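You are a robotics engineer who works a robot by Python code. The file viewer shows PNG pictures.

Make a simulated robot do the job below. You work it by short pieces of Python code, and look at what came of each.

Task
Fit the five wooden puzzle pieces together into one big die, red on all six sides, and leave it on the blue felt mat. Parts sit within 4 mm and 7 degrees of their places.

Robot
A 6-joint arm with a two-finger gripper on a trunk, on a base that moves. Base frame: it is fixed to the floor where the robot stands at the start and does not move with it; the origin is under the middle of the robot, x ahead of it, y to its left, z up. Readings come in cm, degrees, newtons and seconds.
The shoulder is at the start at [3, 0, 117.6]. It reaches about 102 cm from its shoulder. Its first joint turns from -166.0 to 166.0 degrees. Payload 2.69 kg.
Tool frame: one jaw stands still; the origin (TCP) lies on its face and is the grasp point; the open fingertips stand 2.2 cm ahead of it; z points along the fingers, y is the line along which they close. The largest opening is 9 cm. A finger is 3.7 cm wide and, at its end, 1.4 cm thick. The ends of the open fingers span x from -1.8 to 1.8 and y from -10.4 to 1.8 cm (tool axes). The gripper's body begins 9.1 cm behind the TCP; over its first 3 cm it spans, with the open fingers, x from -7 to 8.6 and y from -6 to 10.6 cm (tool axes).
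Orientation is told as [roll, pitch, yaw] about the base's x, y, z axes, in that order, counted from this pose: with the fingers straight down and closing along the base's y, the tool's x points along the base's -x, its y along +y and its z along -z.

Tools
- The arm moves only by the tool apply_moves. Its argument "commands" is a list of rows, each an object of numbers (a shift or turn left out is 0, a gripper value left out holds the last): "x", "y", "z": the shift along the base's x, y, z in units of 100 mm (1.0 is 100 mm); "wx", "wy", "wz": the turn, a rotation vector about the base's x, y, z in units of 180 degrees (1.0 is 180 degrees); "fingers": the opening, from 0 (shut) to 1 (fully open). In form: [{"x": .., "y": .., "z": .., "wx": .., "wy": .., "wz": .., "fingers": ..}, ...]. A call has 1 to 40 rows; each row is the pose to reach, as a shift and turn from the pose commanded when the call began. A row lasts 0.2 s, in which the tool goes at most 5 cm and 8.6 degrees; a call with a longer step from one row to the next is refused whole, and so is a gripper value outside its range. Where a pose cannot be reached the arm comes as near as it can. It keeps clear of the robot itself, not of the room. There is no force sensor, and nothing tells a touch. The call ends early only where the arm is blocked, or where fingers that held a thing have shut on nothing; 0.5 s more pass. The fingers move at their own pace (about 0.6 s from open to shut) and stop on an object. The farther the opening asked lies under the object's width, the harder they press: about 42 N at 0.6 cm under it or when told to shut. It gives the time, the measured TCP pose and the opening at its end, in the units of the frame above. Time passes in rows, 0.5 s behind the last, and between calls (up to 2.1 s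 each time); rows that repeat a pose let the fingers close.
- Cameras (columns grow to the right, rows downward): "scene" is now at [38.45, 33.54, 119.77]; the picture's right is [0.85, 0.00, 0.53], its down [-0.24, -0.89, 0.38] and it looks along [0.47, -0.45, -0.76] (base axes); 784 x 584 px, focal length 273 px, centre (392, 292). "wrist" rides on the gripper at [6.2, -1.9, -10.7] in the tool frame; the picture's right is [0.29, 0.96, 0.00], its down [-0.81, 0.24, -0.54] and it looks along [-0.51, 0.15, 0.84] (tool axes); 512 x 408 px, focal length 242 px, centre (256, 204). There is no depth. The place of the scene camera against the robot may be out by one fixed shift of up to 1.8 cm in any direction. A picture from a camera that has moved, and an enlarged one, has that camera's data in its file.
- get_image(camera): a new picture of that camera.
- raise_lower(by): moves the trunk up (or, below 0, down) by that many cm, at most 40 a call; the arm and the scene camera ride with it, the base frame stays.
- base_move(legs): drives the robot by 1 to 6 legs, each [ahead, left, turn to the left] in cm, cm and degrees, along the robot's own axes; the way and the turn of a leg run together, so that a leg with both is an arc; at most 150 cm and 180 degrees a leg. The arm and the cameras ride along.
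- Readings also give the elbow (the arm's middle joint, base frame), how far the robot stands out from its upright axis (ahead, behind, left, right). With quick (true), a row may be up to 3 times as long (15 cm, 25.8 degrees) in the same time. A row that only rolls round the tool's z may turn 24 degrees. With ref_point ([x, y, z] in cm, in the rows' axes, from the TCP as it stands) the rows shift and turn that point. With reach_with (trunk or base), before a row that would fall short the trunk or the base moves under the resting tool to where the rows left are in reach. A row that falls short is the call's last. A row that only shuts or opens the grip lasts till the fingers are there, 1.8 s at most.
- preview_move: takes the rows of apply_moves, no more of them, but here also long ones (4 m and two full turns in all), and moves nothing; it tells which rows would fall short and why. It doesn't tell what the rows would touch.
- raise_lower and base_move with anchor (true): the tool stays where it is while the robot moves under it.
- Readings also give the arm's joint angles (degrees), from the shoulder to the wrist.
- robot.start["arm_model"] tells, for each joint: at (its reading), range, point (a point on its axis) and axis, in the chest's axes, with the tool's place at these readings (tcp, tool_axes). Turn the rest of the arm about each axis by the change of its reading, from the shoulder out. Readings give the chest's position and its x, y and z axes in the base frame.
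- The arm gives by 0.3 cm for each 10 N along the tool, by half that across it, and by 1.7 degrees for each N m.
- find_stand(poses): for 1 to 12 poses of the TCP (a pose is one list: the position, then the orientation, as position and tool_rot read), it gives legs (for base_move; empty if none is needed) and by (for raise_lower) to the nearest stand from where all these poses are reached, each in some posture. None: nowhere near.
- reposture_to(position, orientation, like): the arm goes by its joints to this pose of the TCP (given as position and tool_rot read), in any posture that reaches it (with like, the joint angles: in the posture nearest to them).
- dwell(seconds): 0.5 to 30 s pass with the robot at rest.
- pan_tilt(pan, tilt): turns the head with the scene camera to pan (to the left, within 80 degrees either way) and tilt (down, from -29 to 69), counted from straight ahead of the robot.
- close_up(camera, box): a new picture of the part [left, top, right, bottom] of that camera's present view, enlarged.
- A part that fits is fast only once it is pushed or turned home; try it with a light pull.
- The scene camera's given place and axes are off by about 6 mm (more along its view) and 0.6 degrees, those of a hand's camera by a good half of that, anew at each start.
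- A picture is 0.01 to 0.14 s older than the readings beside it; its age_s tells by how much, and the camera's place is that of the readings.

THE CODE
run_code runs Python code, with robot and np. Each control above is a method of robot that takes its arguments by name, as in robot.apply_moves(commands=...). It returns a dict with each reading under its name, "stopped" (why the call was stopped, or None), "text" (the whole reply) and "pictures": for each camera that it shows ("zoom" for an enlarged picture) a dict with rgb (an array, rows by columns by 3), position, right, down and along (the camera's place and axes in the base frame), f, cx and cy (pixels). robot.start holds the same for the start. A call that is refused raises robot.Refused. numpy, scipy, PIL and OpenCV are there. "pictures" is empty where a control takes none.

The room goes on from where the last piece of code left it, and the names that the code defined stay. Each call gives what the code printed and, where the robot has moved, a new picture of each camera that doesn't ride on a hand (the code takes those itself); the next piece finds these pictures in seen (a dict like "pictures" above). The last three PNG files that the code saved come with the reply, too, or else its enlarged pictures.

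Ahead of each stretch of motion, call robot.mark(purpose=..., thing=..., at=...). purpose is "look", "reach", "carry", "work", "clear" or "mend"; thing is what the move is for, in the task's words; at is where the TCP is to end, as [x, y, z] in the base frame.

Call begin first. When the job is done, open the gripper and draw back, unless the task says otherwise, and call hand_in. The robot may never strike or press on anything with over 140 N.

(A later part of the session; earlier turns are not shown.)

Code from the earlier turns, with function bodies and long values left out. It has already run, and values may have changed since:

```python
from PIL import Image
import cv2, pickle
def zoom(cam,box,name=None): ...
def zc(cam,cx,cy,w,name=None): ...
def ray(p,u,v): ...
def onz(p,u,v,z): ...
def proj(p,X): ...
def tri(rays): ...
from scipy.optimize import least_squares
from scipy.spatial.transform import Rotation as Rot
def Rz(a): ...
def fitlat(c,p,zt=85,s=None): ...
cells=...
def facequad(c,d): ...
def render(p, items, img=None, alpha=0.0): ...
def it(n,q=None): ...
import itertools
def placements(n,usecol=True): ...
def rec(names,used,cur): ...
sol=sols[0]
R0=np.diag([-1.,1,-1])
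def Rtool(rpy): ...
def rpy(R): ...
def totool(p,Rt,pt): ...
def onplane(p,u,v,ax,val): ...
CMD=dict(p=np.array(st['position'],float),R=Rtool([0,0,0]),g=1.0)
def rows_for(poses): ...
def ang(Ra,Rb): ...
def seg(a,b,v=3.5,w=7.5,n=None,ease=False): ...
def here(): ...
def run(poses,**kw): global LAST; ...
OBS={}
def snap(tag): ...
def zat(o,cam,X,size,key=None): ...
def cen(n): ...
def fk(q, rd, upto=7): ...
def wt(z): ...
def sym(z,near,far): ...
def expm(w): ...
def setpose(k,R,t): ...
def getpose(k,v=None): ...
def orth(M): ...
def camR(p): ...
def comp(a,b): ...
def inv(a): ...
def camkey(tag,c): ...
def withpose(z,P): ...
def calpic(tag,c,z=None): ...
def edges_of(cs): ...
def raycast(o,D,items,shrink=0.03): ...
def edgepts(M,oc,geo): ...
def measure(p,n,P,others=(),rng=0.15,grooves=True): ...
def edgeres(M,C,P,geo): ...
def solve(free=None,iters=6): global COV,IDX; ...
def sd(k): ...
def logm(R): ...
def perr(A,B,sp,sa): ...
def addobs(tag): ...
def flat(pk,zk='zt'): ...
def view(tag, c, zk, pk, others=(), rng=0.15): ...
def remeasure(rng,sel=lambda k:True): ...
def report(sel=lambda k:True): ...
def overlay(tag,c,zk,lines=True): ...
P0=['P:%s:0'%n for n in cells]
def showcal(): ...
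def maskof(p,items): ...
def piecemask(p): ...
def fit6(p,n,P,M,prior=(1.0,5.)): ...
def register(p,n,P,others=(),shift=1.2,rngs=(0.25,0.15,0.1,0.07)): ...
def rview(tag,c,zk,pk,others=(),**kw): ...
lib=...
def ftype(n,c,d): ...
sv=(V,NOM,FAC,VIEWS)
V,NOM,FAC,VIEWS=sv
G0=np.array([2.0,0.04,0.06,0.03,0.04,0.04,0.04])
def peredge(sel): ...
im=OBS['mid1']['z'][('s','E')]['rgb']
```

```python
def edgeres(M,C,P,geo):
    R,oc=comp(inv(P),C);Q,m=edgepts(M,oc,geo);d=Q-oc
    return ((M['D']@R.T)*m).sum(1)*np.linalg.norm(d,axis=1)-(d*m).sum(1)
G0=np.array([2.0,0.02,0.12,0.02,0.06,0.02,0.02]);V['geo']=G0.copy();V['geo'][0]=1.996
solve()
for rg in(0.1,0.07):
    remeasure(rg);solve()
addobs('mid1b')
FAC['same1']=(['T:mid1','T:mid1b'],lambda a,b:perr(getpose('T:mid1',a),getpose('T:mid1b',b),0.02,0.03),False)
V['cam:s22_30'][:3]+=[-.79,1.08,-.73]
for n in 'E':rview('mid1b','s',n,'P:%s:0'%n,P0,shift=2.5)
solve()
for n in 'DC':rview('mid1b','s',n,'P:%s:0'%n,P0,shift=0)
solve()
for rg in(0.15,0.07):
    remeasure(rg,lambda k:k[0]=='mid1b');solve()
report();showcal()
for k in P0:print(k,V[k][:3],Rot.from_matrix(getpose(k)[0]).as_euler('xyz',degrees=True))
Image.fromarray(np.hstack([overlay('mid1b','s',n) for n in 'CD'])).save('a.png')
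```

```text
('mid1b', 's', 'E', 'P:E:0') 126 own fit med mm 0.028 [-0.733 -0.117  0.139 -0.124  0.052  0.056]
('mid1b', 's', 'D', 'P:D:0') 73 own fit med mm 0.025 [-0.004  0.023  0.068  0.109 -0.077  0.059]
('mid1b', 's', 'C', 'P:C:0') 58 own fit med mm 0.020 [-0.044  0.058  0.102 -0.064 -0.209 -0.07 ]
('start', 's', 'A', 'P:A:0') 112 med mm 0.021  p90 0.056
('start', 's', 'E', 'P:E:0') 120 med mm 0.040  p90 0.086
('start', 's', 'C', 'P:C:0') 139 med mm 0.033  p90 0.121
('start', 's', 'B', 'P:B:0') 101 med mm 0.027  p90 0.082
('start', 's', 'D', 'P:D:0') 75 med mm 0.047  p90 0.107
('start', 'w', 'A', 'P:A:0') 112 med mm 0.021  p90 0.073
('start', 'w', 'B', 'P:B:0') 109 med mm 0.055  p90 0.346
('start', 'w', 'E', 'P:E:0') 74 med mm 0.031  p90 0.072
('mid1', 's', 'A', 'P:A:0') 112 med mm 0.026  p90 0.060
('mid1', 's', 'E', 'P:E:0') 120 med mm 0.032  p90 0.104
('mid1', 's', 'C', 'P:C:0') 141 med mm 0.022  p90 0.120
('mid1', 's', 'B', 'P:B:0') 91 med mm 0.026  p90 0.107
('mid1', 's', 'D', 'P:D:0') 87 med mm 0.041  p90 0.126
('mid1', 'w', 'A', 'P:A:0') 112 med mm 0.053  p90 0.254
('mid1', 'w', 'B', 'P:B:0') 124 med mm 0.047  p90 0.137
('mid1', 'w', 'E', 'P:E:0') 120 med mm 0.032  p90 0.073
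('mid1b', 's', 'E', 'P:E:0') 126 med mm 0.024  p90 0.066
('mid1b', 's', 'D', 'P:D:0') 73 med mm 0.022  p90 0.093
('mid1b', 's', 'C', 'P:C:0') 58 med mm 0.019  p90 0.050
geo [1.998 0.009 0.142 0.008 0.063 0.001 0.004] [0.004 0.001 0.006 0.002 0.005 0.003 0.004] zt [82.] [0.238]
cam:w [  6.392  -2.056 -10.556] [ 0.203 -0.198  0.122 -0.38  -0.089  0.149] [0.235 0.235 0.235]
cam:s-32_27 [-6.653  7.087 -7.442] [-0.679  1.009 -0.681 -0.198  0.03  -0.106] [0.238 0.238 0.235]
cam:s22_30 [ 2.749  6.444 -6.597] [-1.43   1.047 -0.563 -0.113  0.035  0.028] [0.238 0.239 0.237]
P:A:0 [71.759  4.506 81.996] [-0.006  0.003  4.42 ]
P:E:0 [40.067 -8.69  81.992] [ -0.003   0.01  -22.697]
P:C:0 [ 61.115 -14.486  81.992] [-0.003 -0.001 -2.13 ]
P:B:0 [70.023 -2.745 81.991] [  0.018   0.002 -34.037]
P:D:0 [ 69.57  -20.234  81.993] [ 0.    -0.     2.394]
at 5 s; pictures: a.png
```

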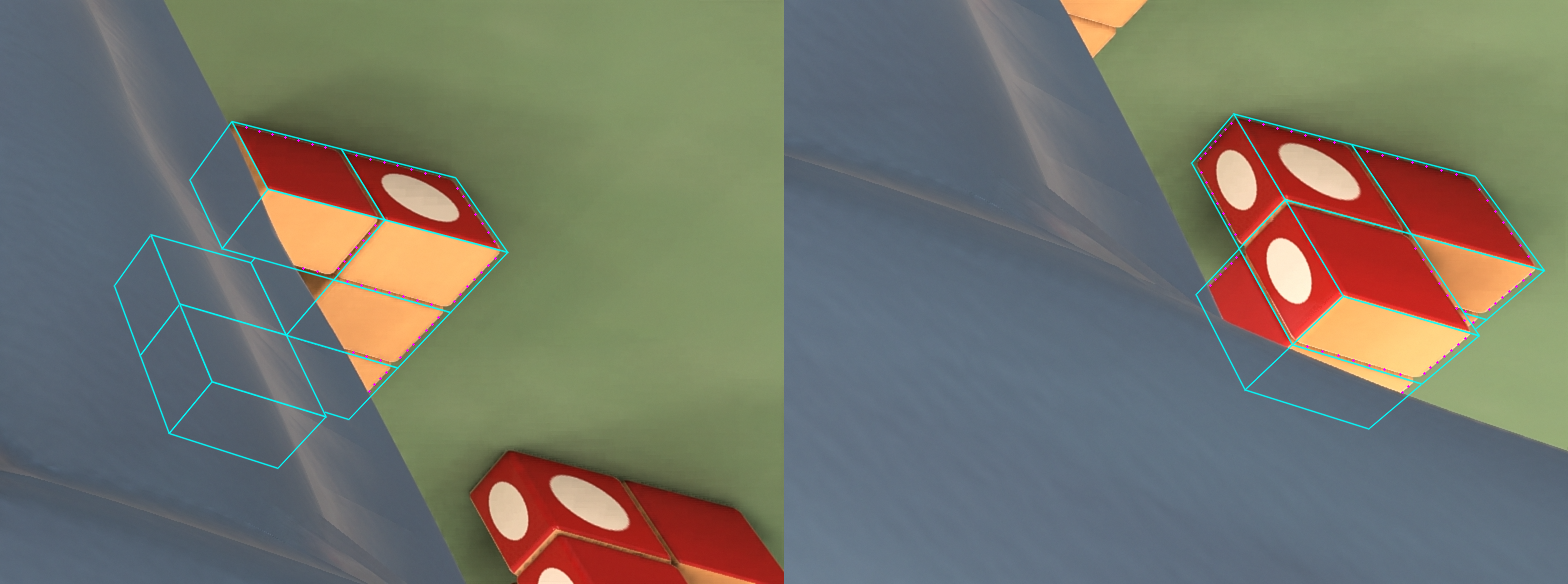

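```python
o=OBS['mid1b']
def br(im,k=2.4,off=15): return np.clip((im-float(off))*k,0,255).astype(np.uint8)
def toolpic(z,ck): return withpose(z,getpose(ck))
o['z'][('w','ftip')]=zoom('wrist',[238,152,298,200]);o['z'][('w','fpad')]=zoom('wrist',[200,200,330,304])
o['z'][('s','ftip')]=zoom('scene',[495,305,675,439])
Image.fromarray(np.hstack([cv2.resize(br(o['z'][('w',k)]['rgb']),None,fx=1.5,fy=1.5) for k in('ftip','fpad')])).save('a.png')
Image.fromarray(np.hstack([br(o['z'][('s','ftip')]['rgb'],1.8,30),br(o['z'][('s','mov')]['rgb'],3,40)])).save('b.png')
Sm=calpic('mid1','s');Ss=calpic('start','s');Sb=calpic('mid1b','s');Wm=calpic('mid1','w')
print('mat',[onz(Ss,*uv,82.1) for uv in [(263.5,261),(372.5,267),(349,384),(253,403.5)]])
print('table',[onz(Ss,*uv,82) for uv in [(232,465),(447,399),(577,28)]],onz(Sm,435,385,82),onz(Sm,530,60,82),onz(Sb,385,346,82))
print('card ridge',tri([ray(Ss,521,252),ray(Sm,566,57)]),'foot',tri([ray(Ss,437,228),ray(Sm,397,56)]),onz(Sm,461,102,82))
print('tin',tri([ray(Ss,405,283),ray(Sm,338,158)]))
```

```text
mat [array([42.803, 21.957, 82.1  ]), array([59.156, 17.738, 82.1  ]), array([53.089, -5.572, 82.1  ]), array([36.717, -1.089, 82.1  ])]
table [array([ 31.093, -12.448,  82.   ]), array([ 81.206, -26.209,  82.   ]), array([103.121,  55.56 ,  82.   ])] [ 81.31  -25.998  82.   ] [93.696 24.975 82.   ] [ 31.615 -12.662  82.   ]
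card ridge (array([79.212, 20.647, 95.576]), [np.float64(0.029882532414017515), np.float64(0.029882532414025324)]) foot (array([72.501, 22.74 , 82.48 ]), [np.float64(0.007907671681281009), np.float64(0.007907671681309517)]) [81.966 19.682 82.   ]
tin (array([64.933, 13.974, 83.588]), [np.float64(0.04934184224801338), np.float64(0.0493418422480077)])
at 5 s; pictures: a.png, b.png
```

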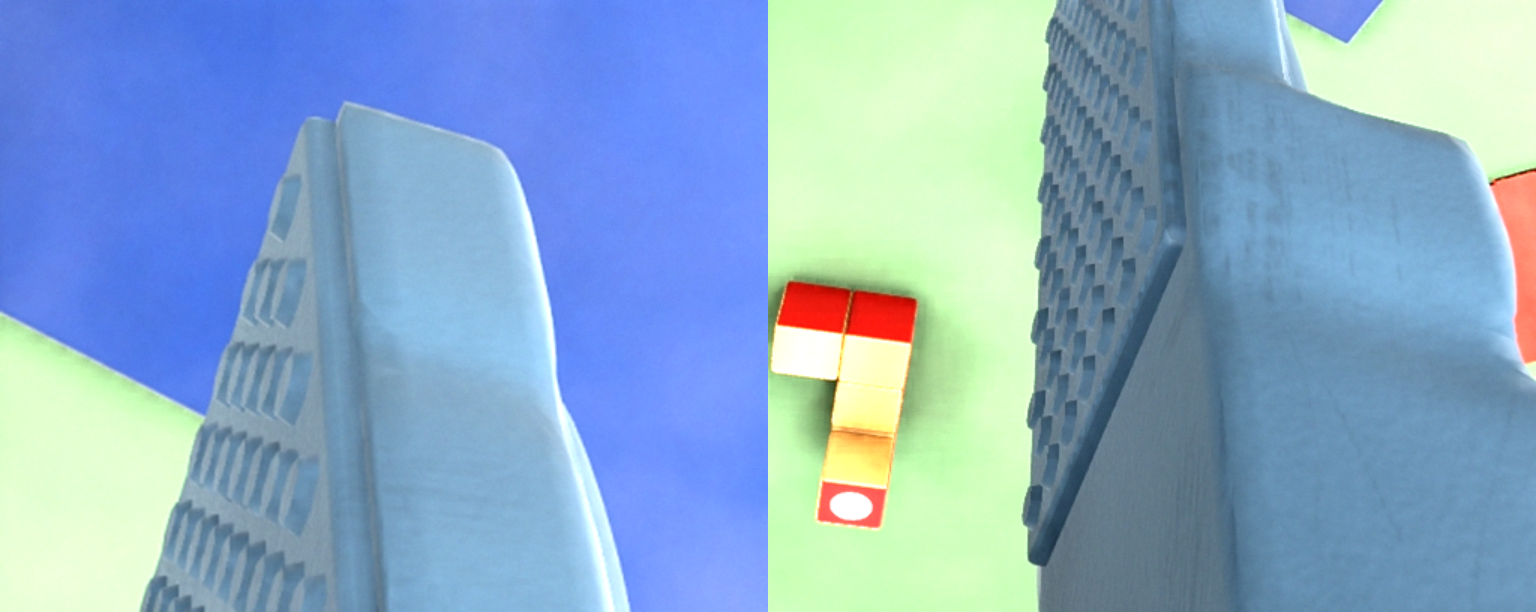

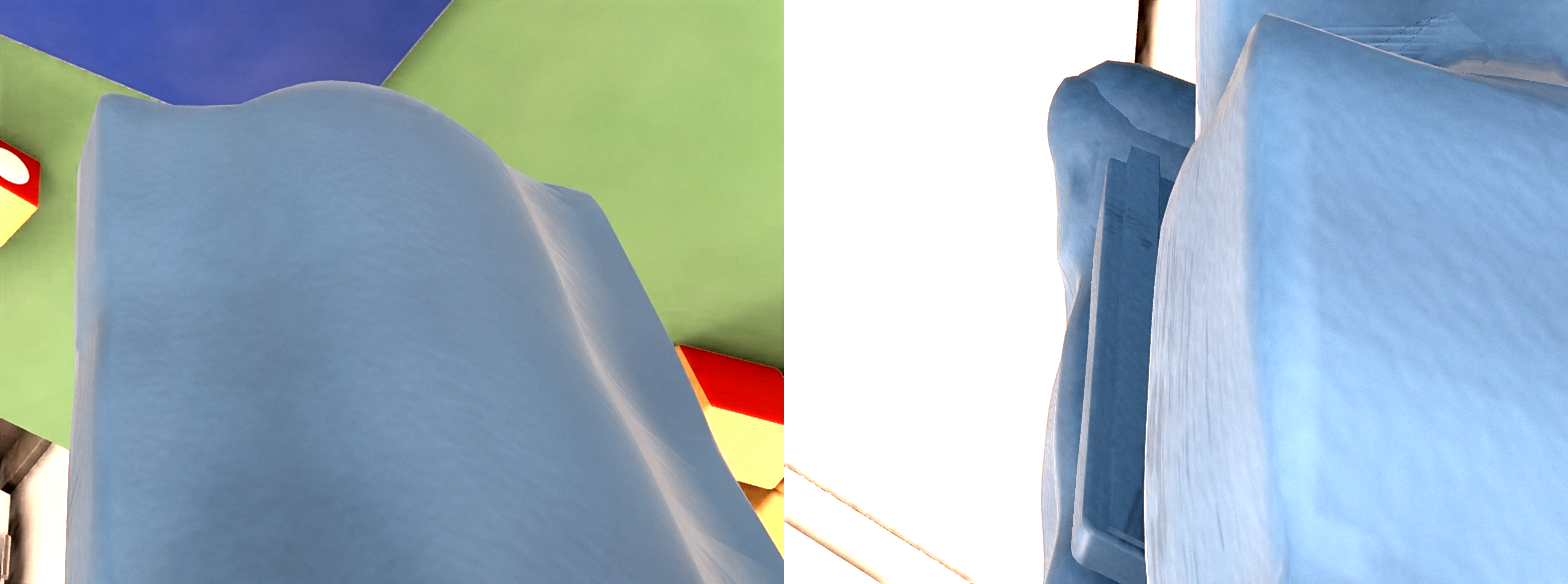

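```python
wf=toolpic(o['z'][('w','ftip')],'cam:w');wp_=toolpic(o['z'][('w','fpad')],'cam:w');wm=toolpic(OBS['mid1']['z'][('w','movtip')],'cam:w');wm2=toolpic(OBS['mid1']['z'][('w','mov')],'cam:w')
sf=toolpic(o['z'][('s','ftip')],'cam:s22_30');sm=toolpic(o['z'][('s','mov')],'cam:s22_30')
X,e=tri([ray(wf,500/1.5,150/1.5),ray(sf,104,95)]);print('fixed tip outer corner',X,e)
print(' other corner',onplane(sf,590,193,1,X[1]),onplane(sf,590,193,2,X[2]),'rib',onplane(sf,370,85,2,X[2]))
print(' inner corner',onplane(wf,345/1.5,102/1.5,0,X[0]),'pad tip',onplane(wf,305/1.5,120/1.5,0,X[0]-.05))
print('step corner',tri([ray(wp_,(1462-768)/1.5,140/1.5),ray(sm,1265-784,15)]))
print('pad rear',[onplane(wp_,(u-768)/1.5,v/1.5,1,y) for y in(0,0.1) for u,v in((1165,235),(1030,562))])
print('mov pad front',tri([ray(wm,712/2,346/2),ray(sm,1112-784,159)]))
print('mov pad rear',tri([ray(wm,480/2,750/2),ray(sm,1085-784,525)]))
# tip lobe: sphere fitted to both outlines
ptsw=np.array([(520,88),(570,80),(630,87),(690,107),(740,143),(770,190),(783,250)])/2
ptss=np.array([(1076,76),(1062,80),(1052,97),(1048,120),(1050,145)])-[784,0]
def f(q):return [np.linalg.norm(np.cross(q[:3]-ray(p,*u)[0],ray(p,*u)[1]))-q[3] for p,P in((wm,ptsw),(sm,ptss)) for u in P]
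r=least_squares(f,[1.4,-6,.5,.5]);print('lobe',r.x,r.fun)
for uv in[(290,104),(150,210),(570,80),(822,320)]:print(uv,[onplane(wm,uv[0]/2,uv[1]/2,0,x) for x in(1.8,1.5,1.2,.9)])
for uv in[(1108,61),(1196,85),(1048,120),(1057,255),(1042,480)]:print(uv,[onplane(sm,uv[0]-784,uv[1],1,y) for y in(-5.5,-5.8,-6.3)])
```

```text
fixed tip outer corner [1.537 0.694 2.101] [np.float64(0.02274536046026288), np.float64(0.022745360460261786)]
 other corner [-1.689  0.694  2.148] [-1.665  0.725  2.101] rib [-0.156  1.249  2.101]
 inner corner [ 1.537 -0.008  2.217] pad tip [ 1.487 -0.183  2.01 ]
step corner (array([ 1.654,  1.867, -3.166]), [np.float64(0.019411578166186865), np.float64(0.019411578166186917)])
pad rear [array([ 1.028,  0.   , -3.986]), array([-2.103,  0.   , -4.061]), array([ 0.767,  0.1  , -3.666]), array([-2.517,  0.1  , -3.745])]
mov pad front (array([ 1.254, -5.828,  0.377]), [np.float64(0.01309059115094941), np.float64(0.013090591150948584)])
mov pad rear (array([ 1.278, -5.349, -2.67 ]), [np.float64(0.01285099547121004), np.float64(0.012850995471209643)])
lobe [ 1.255 -6.417  0.95   0.621] [ 0.016  0.009  0.003  0.018  0.028  0.016 -0.007 -0.048 -0.001 -0.01  -0.019 -0.005]
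(290, 104) [array([ 1.8  , -7.222,  0.256]), array([ 1.5  , -7.559,  0.963]), array([ 1.2  , -7.896,  1.669]), array([ 0.9  , -8.234,  2.375])]
(150, 210) [array([ 1.8  , -7.119, -0.857]), array([ 1.5  , -7.45 , -0.223]), array([ 1.2  , -7.781,  0.411]), array([ 0.9  , -8.111,  1.044])]
(570, 80) [array([ 1.8  , -6.658,  1.174]), array([ 1.5  , -6.958,  1.94 ]), array([ 1.2  , -7.259,  2.706]), array([ 0.9  , -7.559,  3.472])]
(822, 320) [array([ 1.8  , -5.227, -0.33 ]), array([ 1.5  , -5.434,  0.338]), array([ 1.2  , -5.641,  1.006]), array([ 0.9  , -5.848,  1.674])]
(1108, 61) [array([ 1.407, -5.5  ,  1.161]), array([ 1.373, -5.8  ,  1.356]), array([ 1.317, -6.3  ,  1.68 ])]
(1196, 85) [array([ 0.534, -5.5  ,  1.248]), array([ 0.478, -5.8  ,  1.445]), array([ 0.385, -6.3  ,  1.773])]
(1048, 120) [array([ 1.918, -5.5  ,  0.318]), array([ 1.897, -5.8  ,  0.492]), array([ 1.863, -6.3  ,  0.781])]
(1057, 255) [array([ 1.683, -5.5  , -0.853]), array([ 1.656, -5.8  , -0.708]), array([ 1.612, -6.3  , -0.468])]
(1042, 480) [array([ 1.597, -5.5  , -2.485]), array([ 1.568, -5.8  , -2.382]), array([ 1.519, -6.3  , -2.21 ])]
at 5 s; pictures: none, as the robot has not moved
```

```python
FAC['fingerprior']=(['cam:w'],lambda v:(v[:3]-[6.42,-1.85,-10.56])/0.06,False)
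FAC['s2']=(['geo'],lambda g:(g[:1]-2.0)/0.002,False)
solve();showcal()
za=toolpic(OBS['start']['z'][('w','mov')],'cam:w');zb=toolpic(OBS['mid1']['z'][('w','mov')],'cam:w')
A9=np.array([onplane(za,126,181,0,1.29),onplane(za,134,80,0,1.29)])[:,1:];A5=np.array([onplane(zb,277,199,0,1.29),onplane(zb,331,108,0,1.29)])[:,1:]
c9=A9[:,0]+1j*A9[:,1];c5=A5[:,0]+1j*A5[:,1];rr=(c9[1]-c9[0])/(c5[1]-c5[0]);print(A9,A5,abs(rr),np.degrees(np.angle(rr)));rr/=abs(rr);print('pivot',(c9.mean()-rr*c5.mean())/(1-rr))
def G(yaw,lean=0):
    # tool axes; lean>0 puts the tool's +x side (wrist camera) down
    return Rz(yaw)@Rot.from_euler('y',-lean,degrees=True).as_matrix()@R0
print(G(0,45)[:,0],G(0,45)[:,2])
GR={'C':(G(0),np.array([0.9,2.0,2.2+2.2]))}
Rg,pg=comp(getpose('P:C:0'),GR['C']);print(pg,rpy(Rg))
robot.mark(purpose='look',thing='the grasp zone from its other side',at=[float(x) for x in CMD['p']])
r=robot.pan_tilt(pan=-20,tilt=30);LAST=r;print(r['stands out'])
robot.mark(purpose='reach',thing='first wooden puzzle piece (U with a knob)',at=pg.tolist())
hov=(pg+Rg[:,1]*0.35+[0,0,3.6],Rg,0.40)
run(seg(here(),hov,ease=True))
o=snap('hovC')
Image.fromarray(o['w']['rgb']).resize((1024,816)).save('a.png')
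```

```text
geo [2.    0.009 0.142 0.009 0.063 0.001 0.004] [0.002 0.001 0.006 0.002 0.005 0.003 0.004] zt [81.979] [0.082]
cam:w [  6.418  -1.862 -10.56 ] [ 0.227 -0.015  0.119 -0.38  -0.09   0.146] [0.058 0.058 0.058]
cam:s-32_27 [-6.636  7.287 -7.443] [-0.662  1.203 -0.682 -0.198  0.03  -0.108] [0.064 0.066 0.064]
cam:s22_30 [ 2.771  6.642 -6.597] [-1.411  1.233 -0.561 -0.113  0.034  0.026] [0.069 0.072 0.068]
[[-7.341 -3.284]
 [-9.061 -0.47 ]] [[-5.192 -2.599]
 [-5.635  0.391]] 1.0913818764388261 23.01115036801167
pivot (-4.909142494158519-8.338096900863981j)
[-0.707  0.    -0.707] [ 0.707  0.    -0.707]
[ 62.086 -12.353  86.371] [-0.003 -0.002 -2.128]
[54.5, 27.0, 27.0, 27.0]
t 8.9 stopped None pos [61.96, -12.02, 90.16] rot [-0.1, 0.2, -1.9] gap 3.6 J [11.6, 49.4, 0.0, 92.0, 0.0, 38.6, -9.7]
  meas-cmd [-0.139 -0.017  0.189] [-0.09   0.205  0.228] chest [0.45, -0.18, 117.54]
at 9 s; pictures: scene, a.png
```

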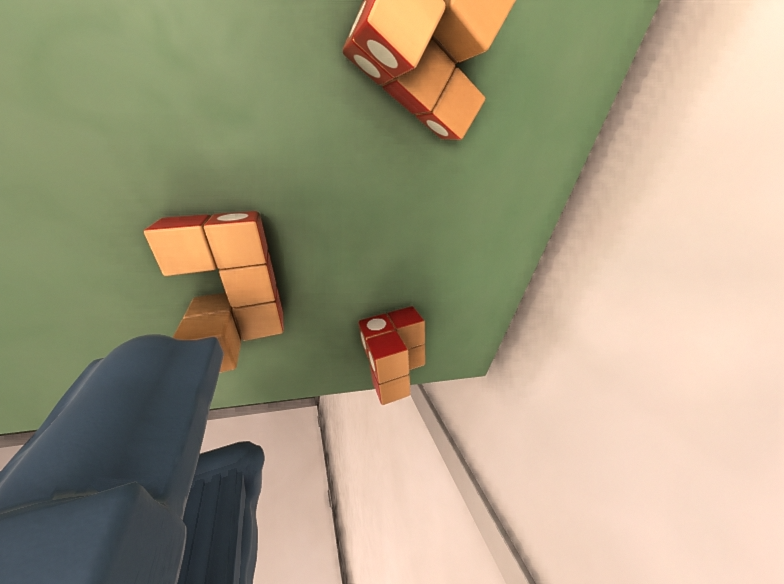

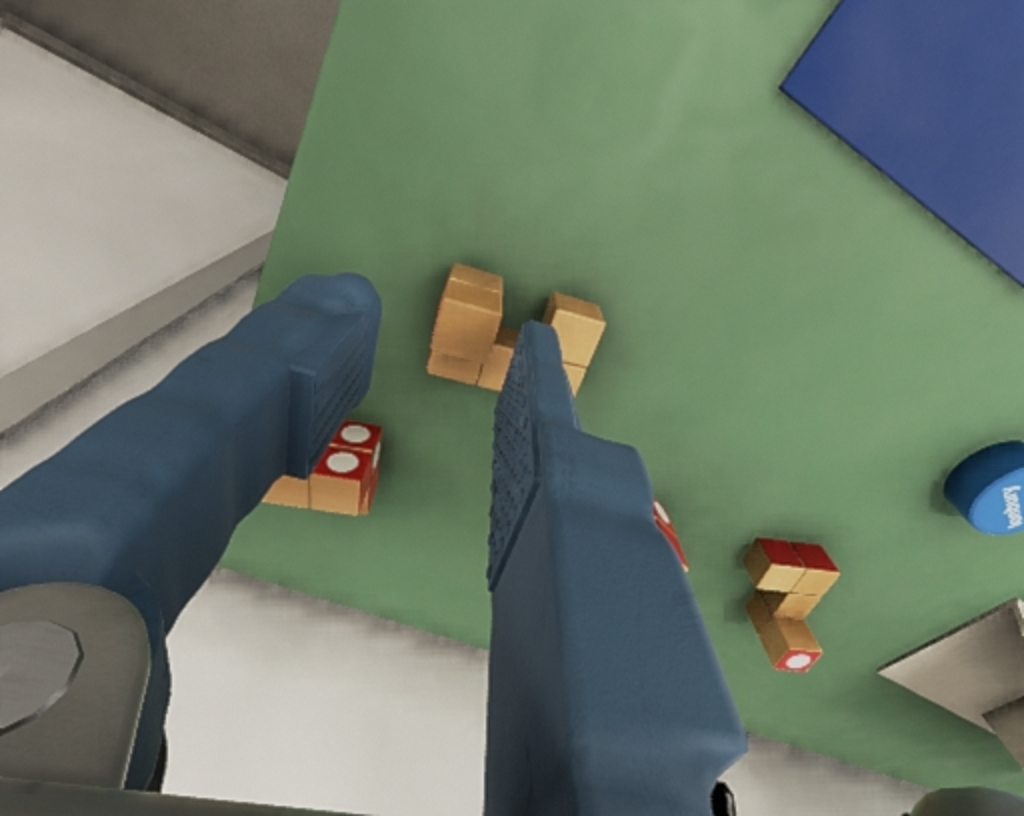

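```python
def pcen(n,P):
    c=np.array(cells[n]);return P[0]@((c.min(0)+c.max(0)+1)*1.0)+P[1]
def zpiece(tag,c,key,items,margin=0.7):
    o=OBS[tag];p=calpic(tag,c);H,W=p['rgb'].shape[:2];cor=np.array(list(itertools.product((0,1),repeat=3)))
    X=np.vstack([(cor+np.array(cc))*2.0@P[0].T+P[1] for n,P in items for cc in cells[n]]);d=(X-p['position'])@p['along']
    if d.min()<1.5:return None
    uv=proj(p,X);m=margin*p['f']/d.mean();lo=np.maximum(uv.min(0)-m,0);hi=np.minimum(uv.max(0)+m,[W,H])
    if (hi-lo).min()<2*m+8:return None
    w=min(W,max(hi[0]-lo[0],(hi[1]-lo[1])*W/H));h=w*H/W;cx=np.clip((lo[0]+hi[0])/2,w/2,W-w/2);cy=np.clip((lo[1]+hi[1])/2,h/2,H-h/2)
    o['z'][(c,key)]=z=zc(dict(w='wrist',s='scene')[c],cx,cy,w);return z
def wpose(tag,k): return getpose(k) if k[0]=='P' else comp(getpose('T:'+tag),getpose(k))
def observe(tag,keys,cams='ws',others=None,**kw):
    for c in cams:
        for k in keys:
            n=k.split(':')[1]
            if zpiece(tag,c,n,[(n,wpose(tag,k))]) is not None: rview(tag,c,n,k,others or keys,**kw)
def sheet(tag,name='a.png',keys=None,lines=True):
    ims=[cv2.resize(overlay(tag,c,k,lines),(733 if c=='w' else 784,584)) for (c,k) in OBS[tag]['z'] if (keys is None or k in keys) and any(q[:3]==(tag,c,k) for q in VIEWS)]
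    ims=[np.pad(i,((0,0),(0,784-i.shape[1]),(0,0))) for i in ims]
    if len(ims)%2:ims.append(ims[0]*0)
    Image.fromarray(np.vstack([np.hstack(ims[i:i+2]) for i in range(0,len(ims),2)])).save(name)
addobs('hovC');V['cam:s-20_30'][:3]+=[-.8,1.22,-.7]
observe('hovC',['P:C:0','P:A:0'],'w',P0,shift=0.5);solve()
observe('hovC',['P:D:0','P:B:0'],'s',P0,shift=1.0);solve()
observe('hovC',['P:D:0'],'w',P0,shift=0);observe('hovC',['P:C:0'],'s',P0,shift=0);solve()
for rg in(0.12,0.07):remeasure(rg,lambda k:k[0]=='hovC');solve()
report(lambda k:k[0]=='hovC');showcal()
def terr(tags):
    for t in tags:
        o=OBS[t];T=getpose('T:'+t);print(t,'true-read',perr(T,(o['R'],o['p']),1,1),'true-cmd',perr(T,(o['cmd'][1],o['cmd'][0]),1,1))
terr(OBS)
print(comp(getpose('P:C:0'),GR['C'])[1])
sheet('hovC',keys='CD')
o=OBS['hovC']
o['z'][('w','mov')]=zoom('wrist',[80,120,240,248]);o['z'][('s','mov')]=zoom('scene',[120,430,327,584]);o['z'][('s','ftip')]=zoom('scene',[70,315,250,449]);o['z'][('w','mat')]=zoom('wrist',[375,15,445,71])
Image.fromarray(np.hstack([cv2.resize(br(o['z'][('w','mov')]['rgb']),None,fx=1.5,fy=1.5),cv2.resize(br(o['z'][('w','mat')]['rgb'],1.8),None,fx=1.5,fy=1.5)])).save('b.png')
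Image.fromarray(np.hstack([br(o['z'][('s','ftip')]['rgb'],2.2,30),br(o['z'][('s','mov')]['rgb'],3,30)])).save('c.png')
```

```text
('hovC', 'w', 'C', 'P:C:0') 104 own fit med mm 0.046 [-0.051 -0.09   0.098 -0.112 -0.584  0.067]
('hovC', 'w', 'A', 'P:A:0') 118 own fit med mm 0.037 [-0.08  -0.102  0.081 -0.144  0.066  0.306]
('hovC', 's', 'D', 'P:D:0') 84 own fit med mm 0.022 [-0.891 -1.244 -0.637 -0.15  -0.091  0.028]
('hovC', 's', 'B', 'P:B:0') none
('hovC', 'w', 'D', 'P:D:0') 56 own fit med mm 0.017 [ 0.02   0.006 -0.015  0.027  0.015  0.003]
('hovC', 's', 'C', 'P:C:0') 98 own fit med mm 0.032 [ 0.007 -0.009  0.001 -0.149 -0.02   0.009]
('hovC', 'w', 'C', 'P:C:0') 106 med mm 0.046  p90 0.116
('hovC', 'w', 'A', 'P:A:0') 118 med mm 0.036  p90 0.137
('hovC', 's', 'D', 'P:D:0') 83 med mm 0.019  p90 0.107
('hovC', 's', 'B', 'P:B:0') 74 med mm 0.025  p90 0.091
('hovC', 'w', 'D', 'P:D:0') 56 med mm 0.021  p90 0.061
('hovC', 's', 'C', 'P:C:0') 98 med mm 0.033  p90 0.068
geo [1.999 0.007 0.146 0.008 0.062 0.    0.003] [0.002 0.001 0.005 0.002 0.004 0.003 0.003] zt [81.997] [0.074]
cam:w [  6.424  -1.869 -10.555] [ 0.215 -0.001  0.102 -0.384 -0.068  0.341] [0.058 0.058 0.058]
cam:s-32_27 [-6.659  7.236 -7.439] [-0.689  1.158 -0.703 -0.204  0.034  0.067] [0.062 0.063 0.062]
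cam:s22_30 [ 2.769  6.609 -6.6  ] [-1.398  1.19  -0.584 -0.13   0.029  0.191] [0.068 0.071 0.067]
cam:s-20_30 [-4.637  6.596 -6.606] [-0.843  1.178 -0.704 -0.354 -0.008  0.063] [0.064 0.063 0.062]
start true-read [ 0.008  0.025  0.075  0.14   0.03  -0.001] true-cmd [ 0.008  0.025  0.075 -0.06   0.13  -0.001]
mid1 true-read [ 0.007 -0.034  0.004 -0.125 -0.045  0.036] true-cmd [-0.187 -0.058  0.153 -0.027 -0.147  0.236]
mid1b true-read [-0.005 -0.027 -0.001 -0.124 -0.038  0.032] true-cmd [-0.179 -0.05   0.148 -0.026 -0.139  0.232]
hovC true-read [-0.019  0.002 -0.085  0.133  0.044 -0.055] true-cmd [-0.157 -0.014  0.104  0.043  0.249  0.173]
[ 61.994 -12.437  86.388]
at 9 s; pictures: a.png, b.png, c.png
```

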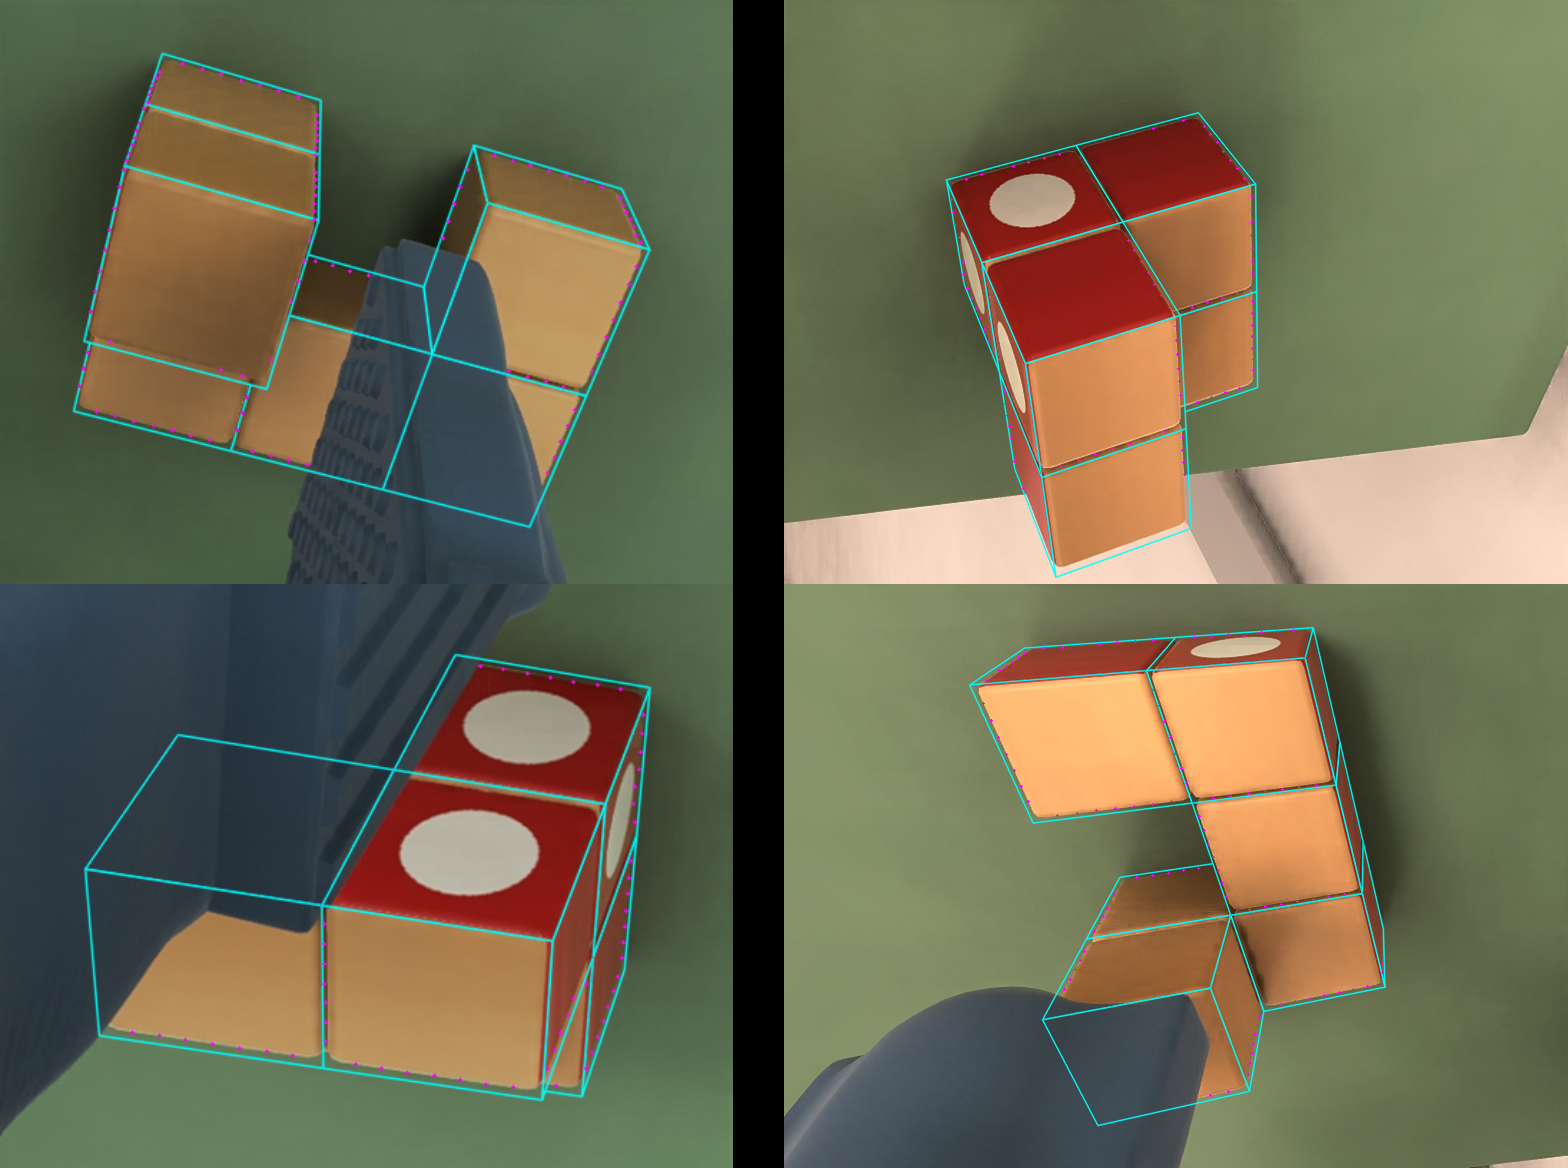

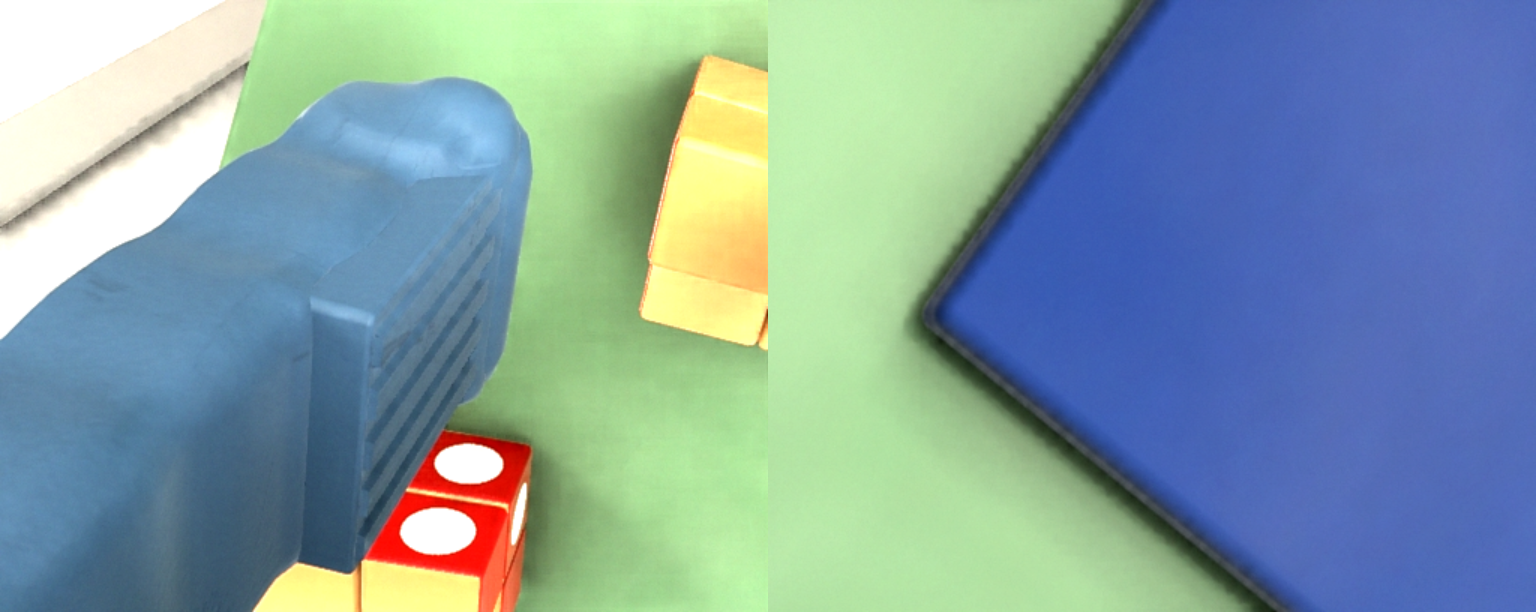

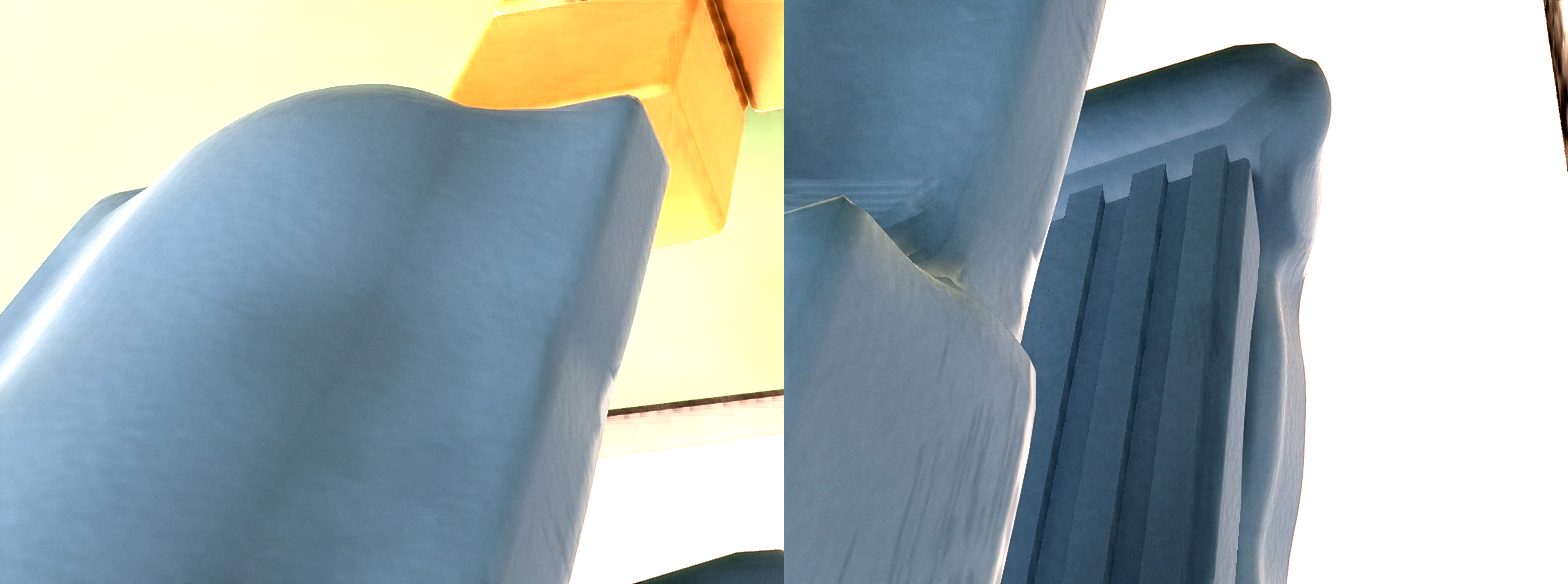

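```python
o=OBS['hovC'];ob=OBS['mid1b']
wf=toolpic(ob['z'][('w','ftip')],'cam:w');sf=toolpic(ob['z'][('s','ftip')],'cam:s22_30');wp_=toolpic(ob['z'][('w','fpad')],'cam:w')
sf2=toolpic(o['z'][('s','ftip')],'cam:s-20_30');sm2=toolpic(o['z'][('s','mov')],'cam:s-20_30');wm3=toolpic(o['z'][('w','mov')],'cam:w')
print('tip +x',tri([ray(wf,500/1.5,150/1.5),ray(sf,104,95),ray(sf2,108,196)]))
print('tip -x',tri([ray(sf,590,193),ray(sf2,636,96)]))
print('pad rear',sym(wp_,np.array([1165-768,235])/1.5,np.array([1030-768,562])/1.5))
print('mov pad rear',sym(wm3,np.array([366,323])/1.5,np.array([354,572])/1.5))
r=least_squares(lambda q:np.r_[proj(wm3,q)-np.array([490,175])/1.5,proj(sm2,q*[-1,1,1])-[1248-784,160]],[1.3,-3.6,.4]);print('mov pad front',r.x,r.fun)
r=least_squares(lambda q:np.r_[proj(wm3,q)-np.array([502,188])/1.5,proj(sm2,q*[-1,1,1])-[1226-784,146]],[1.3,-3.6,.4]);print('ridge front',r.x,r.fun)
for uv in[(1150,72),(1240,46),(1275,43),(1330,95)]:print(uv,[onplane(sm2,uv[0]-784,uv[1],1,y) for y in(-3.4,-3.7,-4.0)])
for uv in[(530,165),(522,250),(502,360),(450,78),(350,83)]:print(uv,[onplane(wm3,uv[0]/1.5,uv[1]/1.5,2,z) for z in(0.6,1.0,1.4)])
zm=calpic('hovC','w',o['z'][('w','mat')])
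print('mat corner',[onz(zm,(u-768)/1.5,v/1.5,z) for (u,v,z) in[(921,322,82),(934,321,82.1),(934,321,82.15),(934,321,82.2),(934,321,82.3)]])
Image.fromarray(np.hstack([br(OBS['mid1']['z'][('w','m%d'%i)]['rgb'],1.8) for i in range(3)])).save('a.png')
```

```text
tip +x (array([1.576, 0.872, 2.089]), [np.float64(0.01709698460269243), np.float64(0.01903873459448286), np.float64(0.0027014092614552777)])
tip -x (array([-1.606,  0.892,  2.057]), [np.float64(0.01930040080052543), np.float64(0.0193004008005259)])
pad rear (array([ 1.483,  0.014, -4.508]), array([ 0.479,  0.201, -0.572, -0.239]))
mov pad rear (array([ 1.303, -4.103, -2.716]), array([ 2.794,  0.237, -3.216, -0.272]))
mov pad front [ 1.362 -3.948  0.308] [-0.003  0.012  0.006 -0.003]
ridge front [ 1.185 -3.842  0.45 ] [-0.083  0.33   0.152 -0.075]
(1150, 72) [array([-0.55 , -3.4  ,  1.166]), array([-0.428, -3.7  ,  1.399]), array([-0.305, -4.   ,  1.632])]
(1240, 46) [array([-1.346, -3.4  ,  1.151]), array([-1.248, -3.7  ,  1.383]), array([-1.149, -4.   ,  1.616])]
(1275, 43) [array([-1.672, -3.4  ,  1.064]), array([-1.583, -3.7  ,  1.294]), array([-1.494, -4.   ,  1.524])]
(1330, 95) [array([-2.208, -3.4  ,  0.32 ]), array([-2.135, -3.7  ,  0.528]), array([-2.062, -4.   ,  0.736])]
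(530, 165) [array([ 1.446, -3.629,  0.6  ]), array([ 1.268, -3.692,  1.   ]), array([ 1.089, -3.755,  1.4  ])]
(522, 250) [array([ 0.481, -3.576,  0.6  ]), array([ 0.268, -3.637,  1.   ]), array([ 0.055, -3.698,  1.4  ])]
(502, 360) [array([-0.929, -3.603,  0.6  ]), array([-1.193, -3.665,  1.   ]), array([-1.457, -3.727,  1.4  ])]
(450, 78) [array([ 2.115, -4.499,  0.6  ]), array([ 1.961, -4.593,  1.   ]), array([ 1.806, -4.687,  1.4  ])]
(350, 83) [array([ 1.794, -5.424,  0.6  ]), array([ 1.628, -5.552,  1.   ]), array([ 1.462, -5.679,  1.4  ])]
mat corner [array([52.981, -5.287, 82.   ]), array([52.971, -5.26 , 82.1  ]), array([52.978, -5.283, 82.15 ]), array([52.985, -5.305, 82.2  ]), array([52.998, -5.351, 82.3  ])]
at 9 s; pictures: a.png
```

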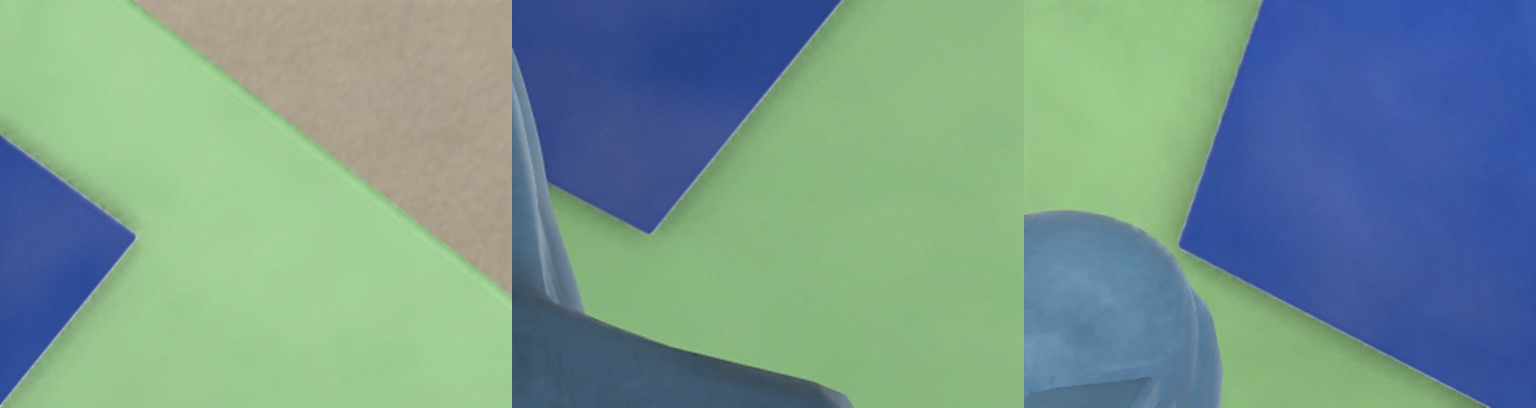

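```python
def anchor(tag,rot=True):
    R,p=getpose('T:'+tag);CMD['p']=p.copy()
    if rot:CMD['R']=R.copy()
anchor('hovC')
Rg,pg=comp(getpose('P:C:0'),GR['C']);y=Rg[:,1];up=np.array([0,0,1.])
robot.mark(purpose='reach',thing='first wooden puzzle piece (U with a knob)',at=pg.tolist())
run([(pg+.3*y+2.2*up,Rg,.4),(pg+.2*y+.7*up,Rg,.4),(pg+.03*y,Rg,.4),(pg+.03*y,Rg,0)])
o=snap('gripC');addobs('gripC')
observe('gripC',['P:A:0','P:D:0'],'w',P0,shift=0);observe('gripC',['P:D:0'],'s',P0,shift=0);solve(['T:gripC'])
setpose('H:C:1',*comp(inv(getpose('T:gripC')),getpose('P:C:0')))
observe('gripC',['H:C:1'],shift=0);solve(['T:gripC','H:C:1'])
remeasure(.07,lambda k:k[0]=='gripC');solve();report(lambda k:k[0]=='gripC');terr(['gripC'])
print('moved',perr(wpose('gripC','H:C:1'),getpose('P:C:0'),1,1),'grasp',perr(inv(getpose('H:C:1')),GR['C'],1,1))
sheet('gripC',keys='C')
```

```text
t 10.4 stopped None pos [61.92, -12.41, 86.42] rot [0.1, -0.1, -2.4] gap 1.82 J [12.0, 53.3, 0.0, 91.1, 0.3, 35.2, -9.9]
  meas-cmd [-0.075 -0.003  0.032] [ 0.093 -0.099 -0.093] chest [0.45, -0.18, 117.55]
('gripC', 'w', 'A', 'P:A:0') 113 own fit med mm 0.027 [-0.122  0.009 -0.015 -0.058  0.014  0.154]
('gripC', 'w', 'D', 'P:D:0') 50 own fit med mm 0.015 [-0.107  0.011  0.005 -0.013 -0.007  0.057]
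('gripC', 's', 'D', 'P:D:0') 72 own fit med mm 0.018 [-0.101 -0.    -0.002  0.266 -0.095  0.167]
('gripC', 'w', 'C', 'H:C:1') 76 own fit med mm 0.052 [ 0.033 -0.005  0.039 -0.295 -0.347  0.362]
('gripC', 's', 'C', 'H:C:1') 76 own fit med mm 0.049 [ 0.042 -0.017  0.055 -0.494 -0.364  0.302]
('gripC', 'w', 'A', 'P:A:0') 113 med mm 0.036  p90 0.159
('gripC', 'w', 'D', 'P:D:0') 50 med mm 0.031  p90 0.084
('gripC', 's', 'D', 'P:D:0') 69 med mm 0.029  p90 0.114
('gripC', 'w', 'C', 'H:C:1') 88 med mm 0.046  p90 0.240
('gripC', 's', 'C', 'H:C:1') 77 med mm 0.037  p90 0.100
gripC true-read [ 0.093 -0.006  0.001  0.056  0.033 -0.03 ] true-cmd [ 0.018 -0.009  0.033  0.149 -0.066 -0.123]
moved [ 0.023 -0.011  0.072 -0.706 -0.033  0.209] grasp [ 0.038 -0.032 -0.012  0.854  0.005 -0.334]
at 10 s; pictures: scene, a.png
```

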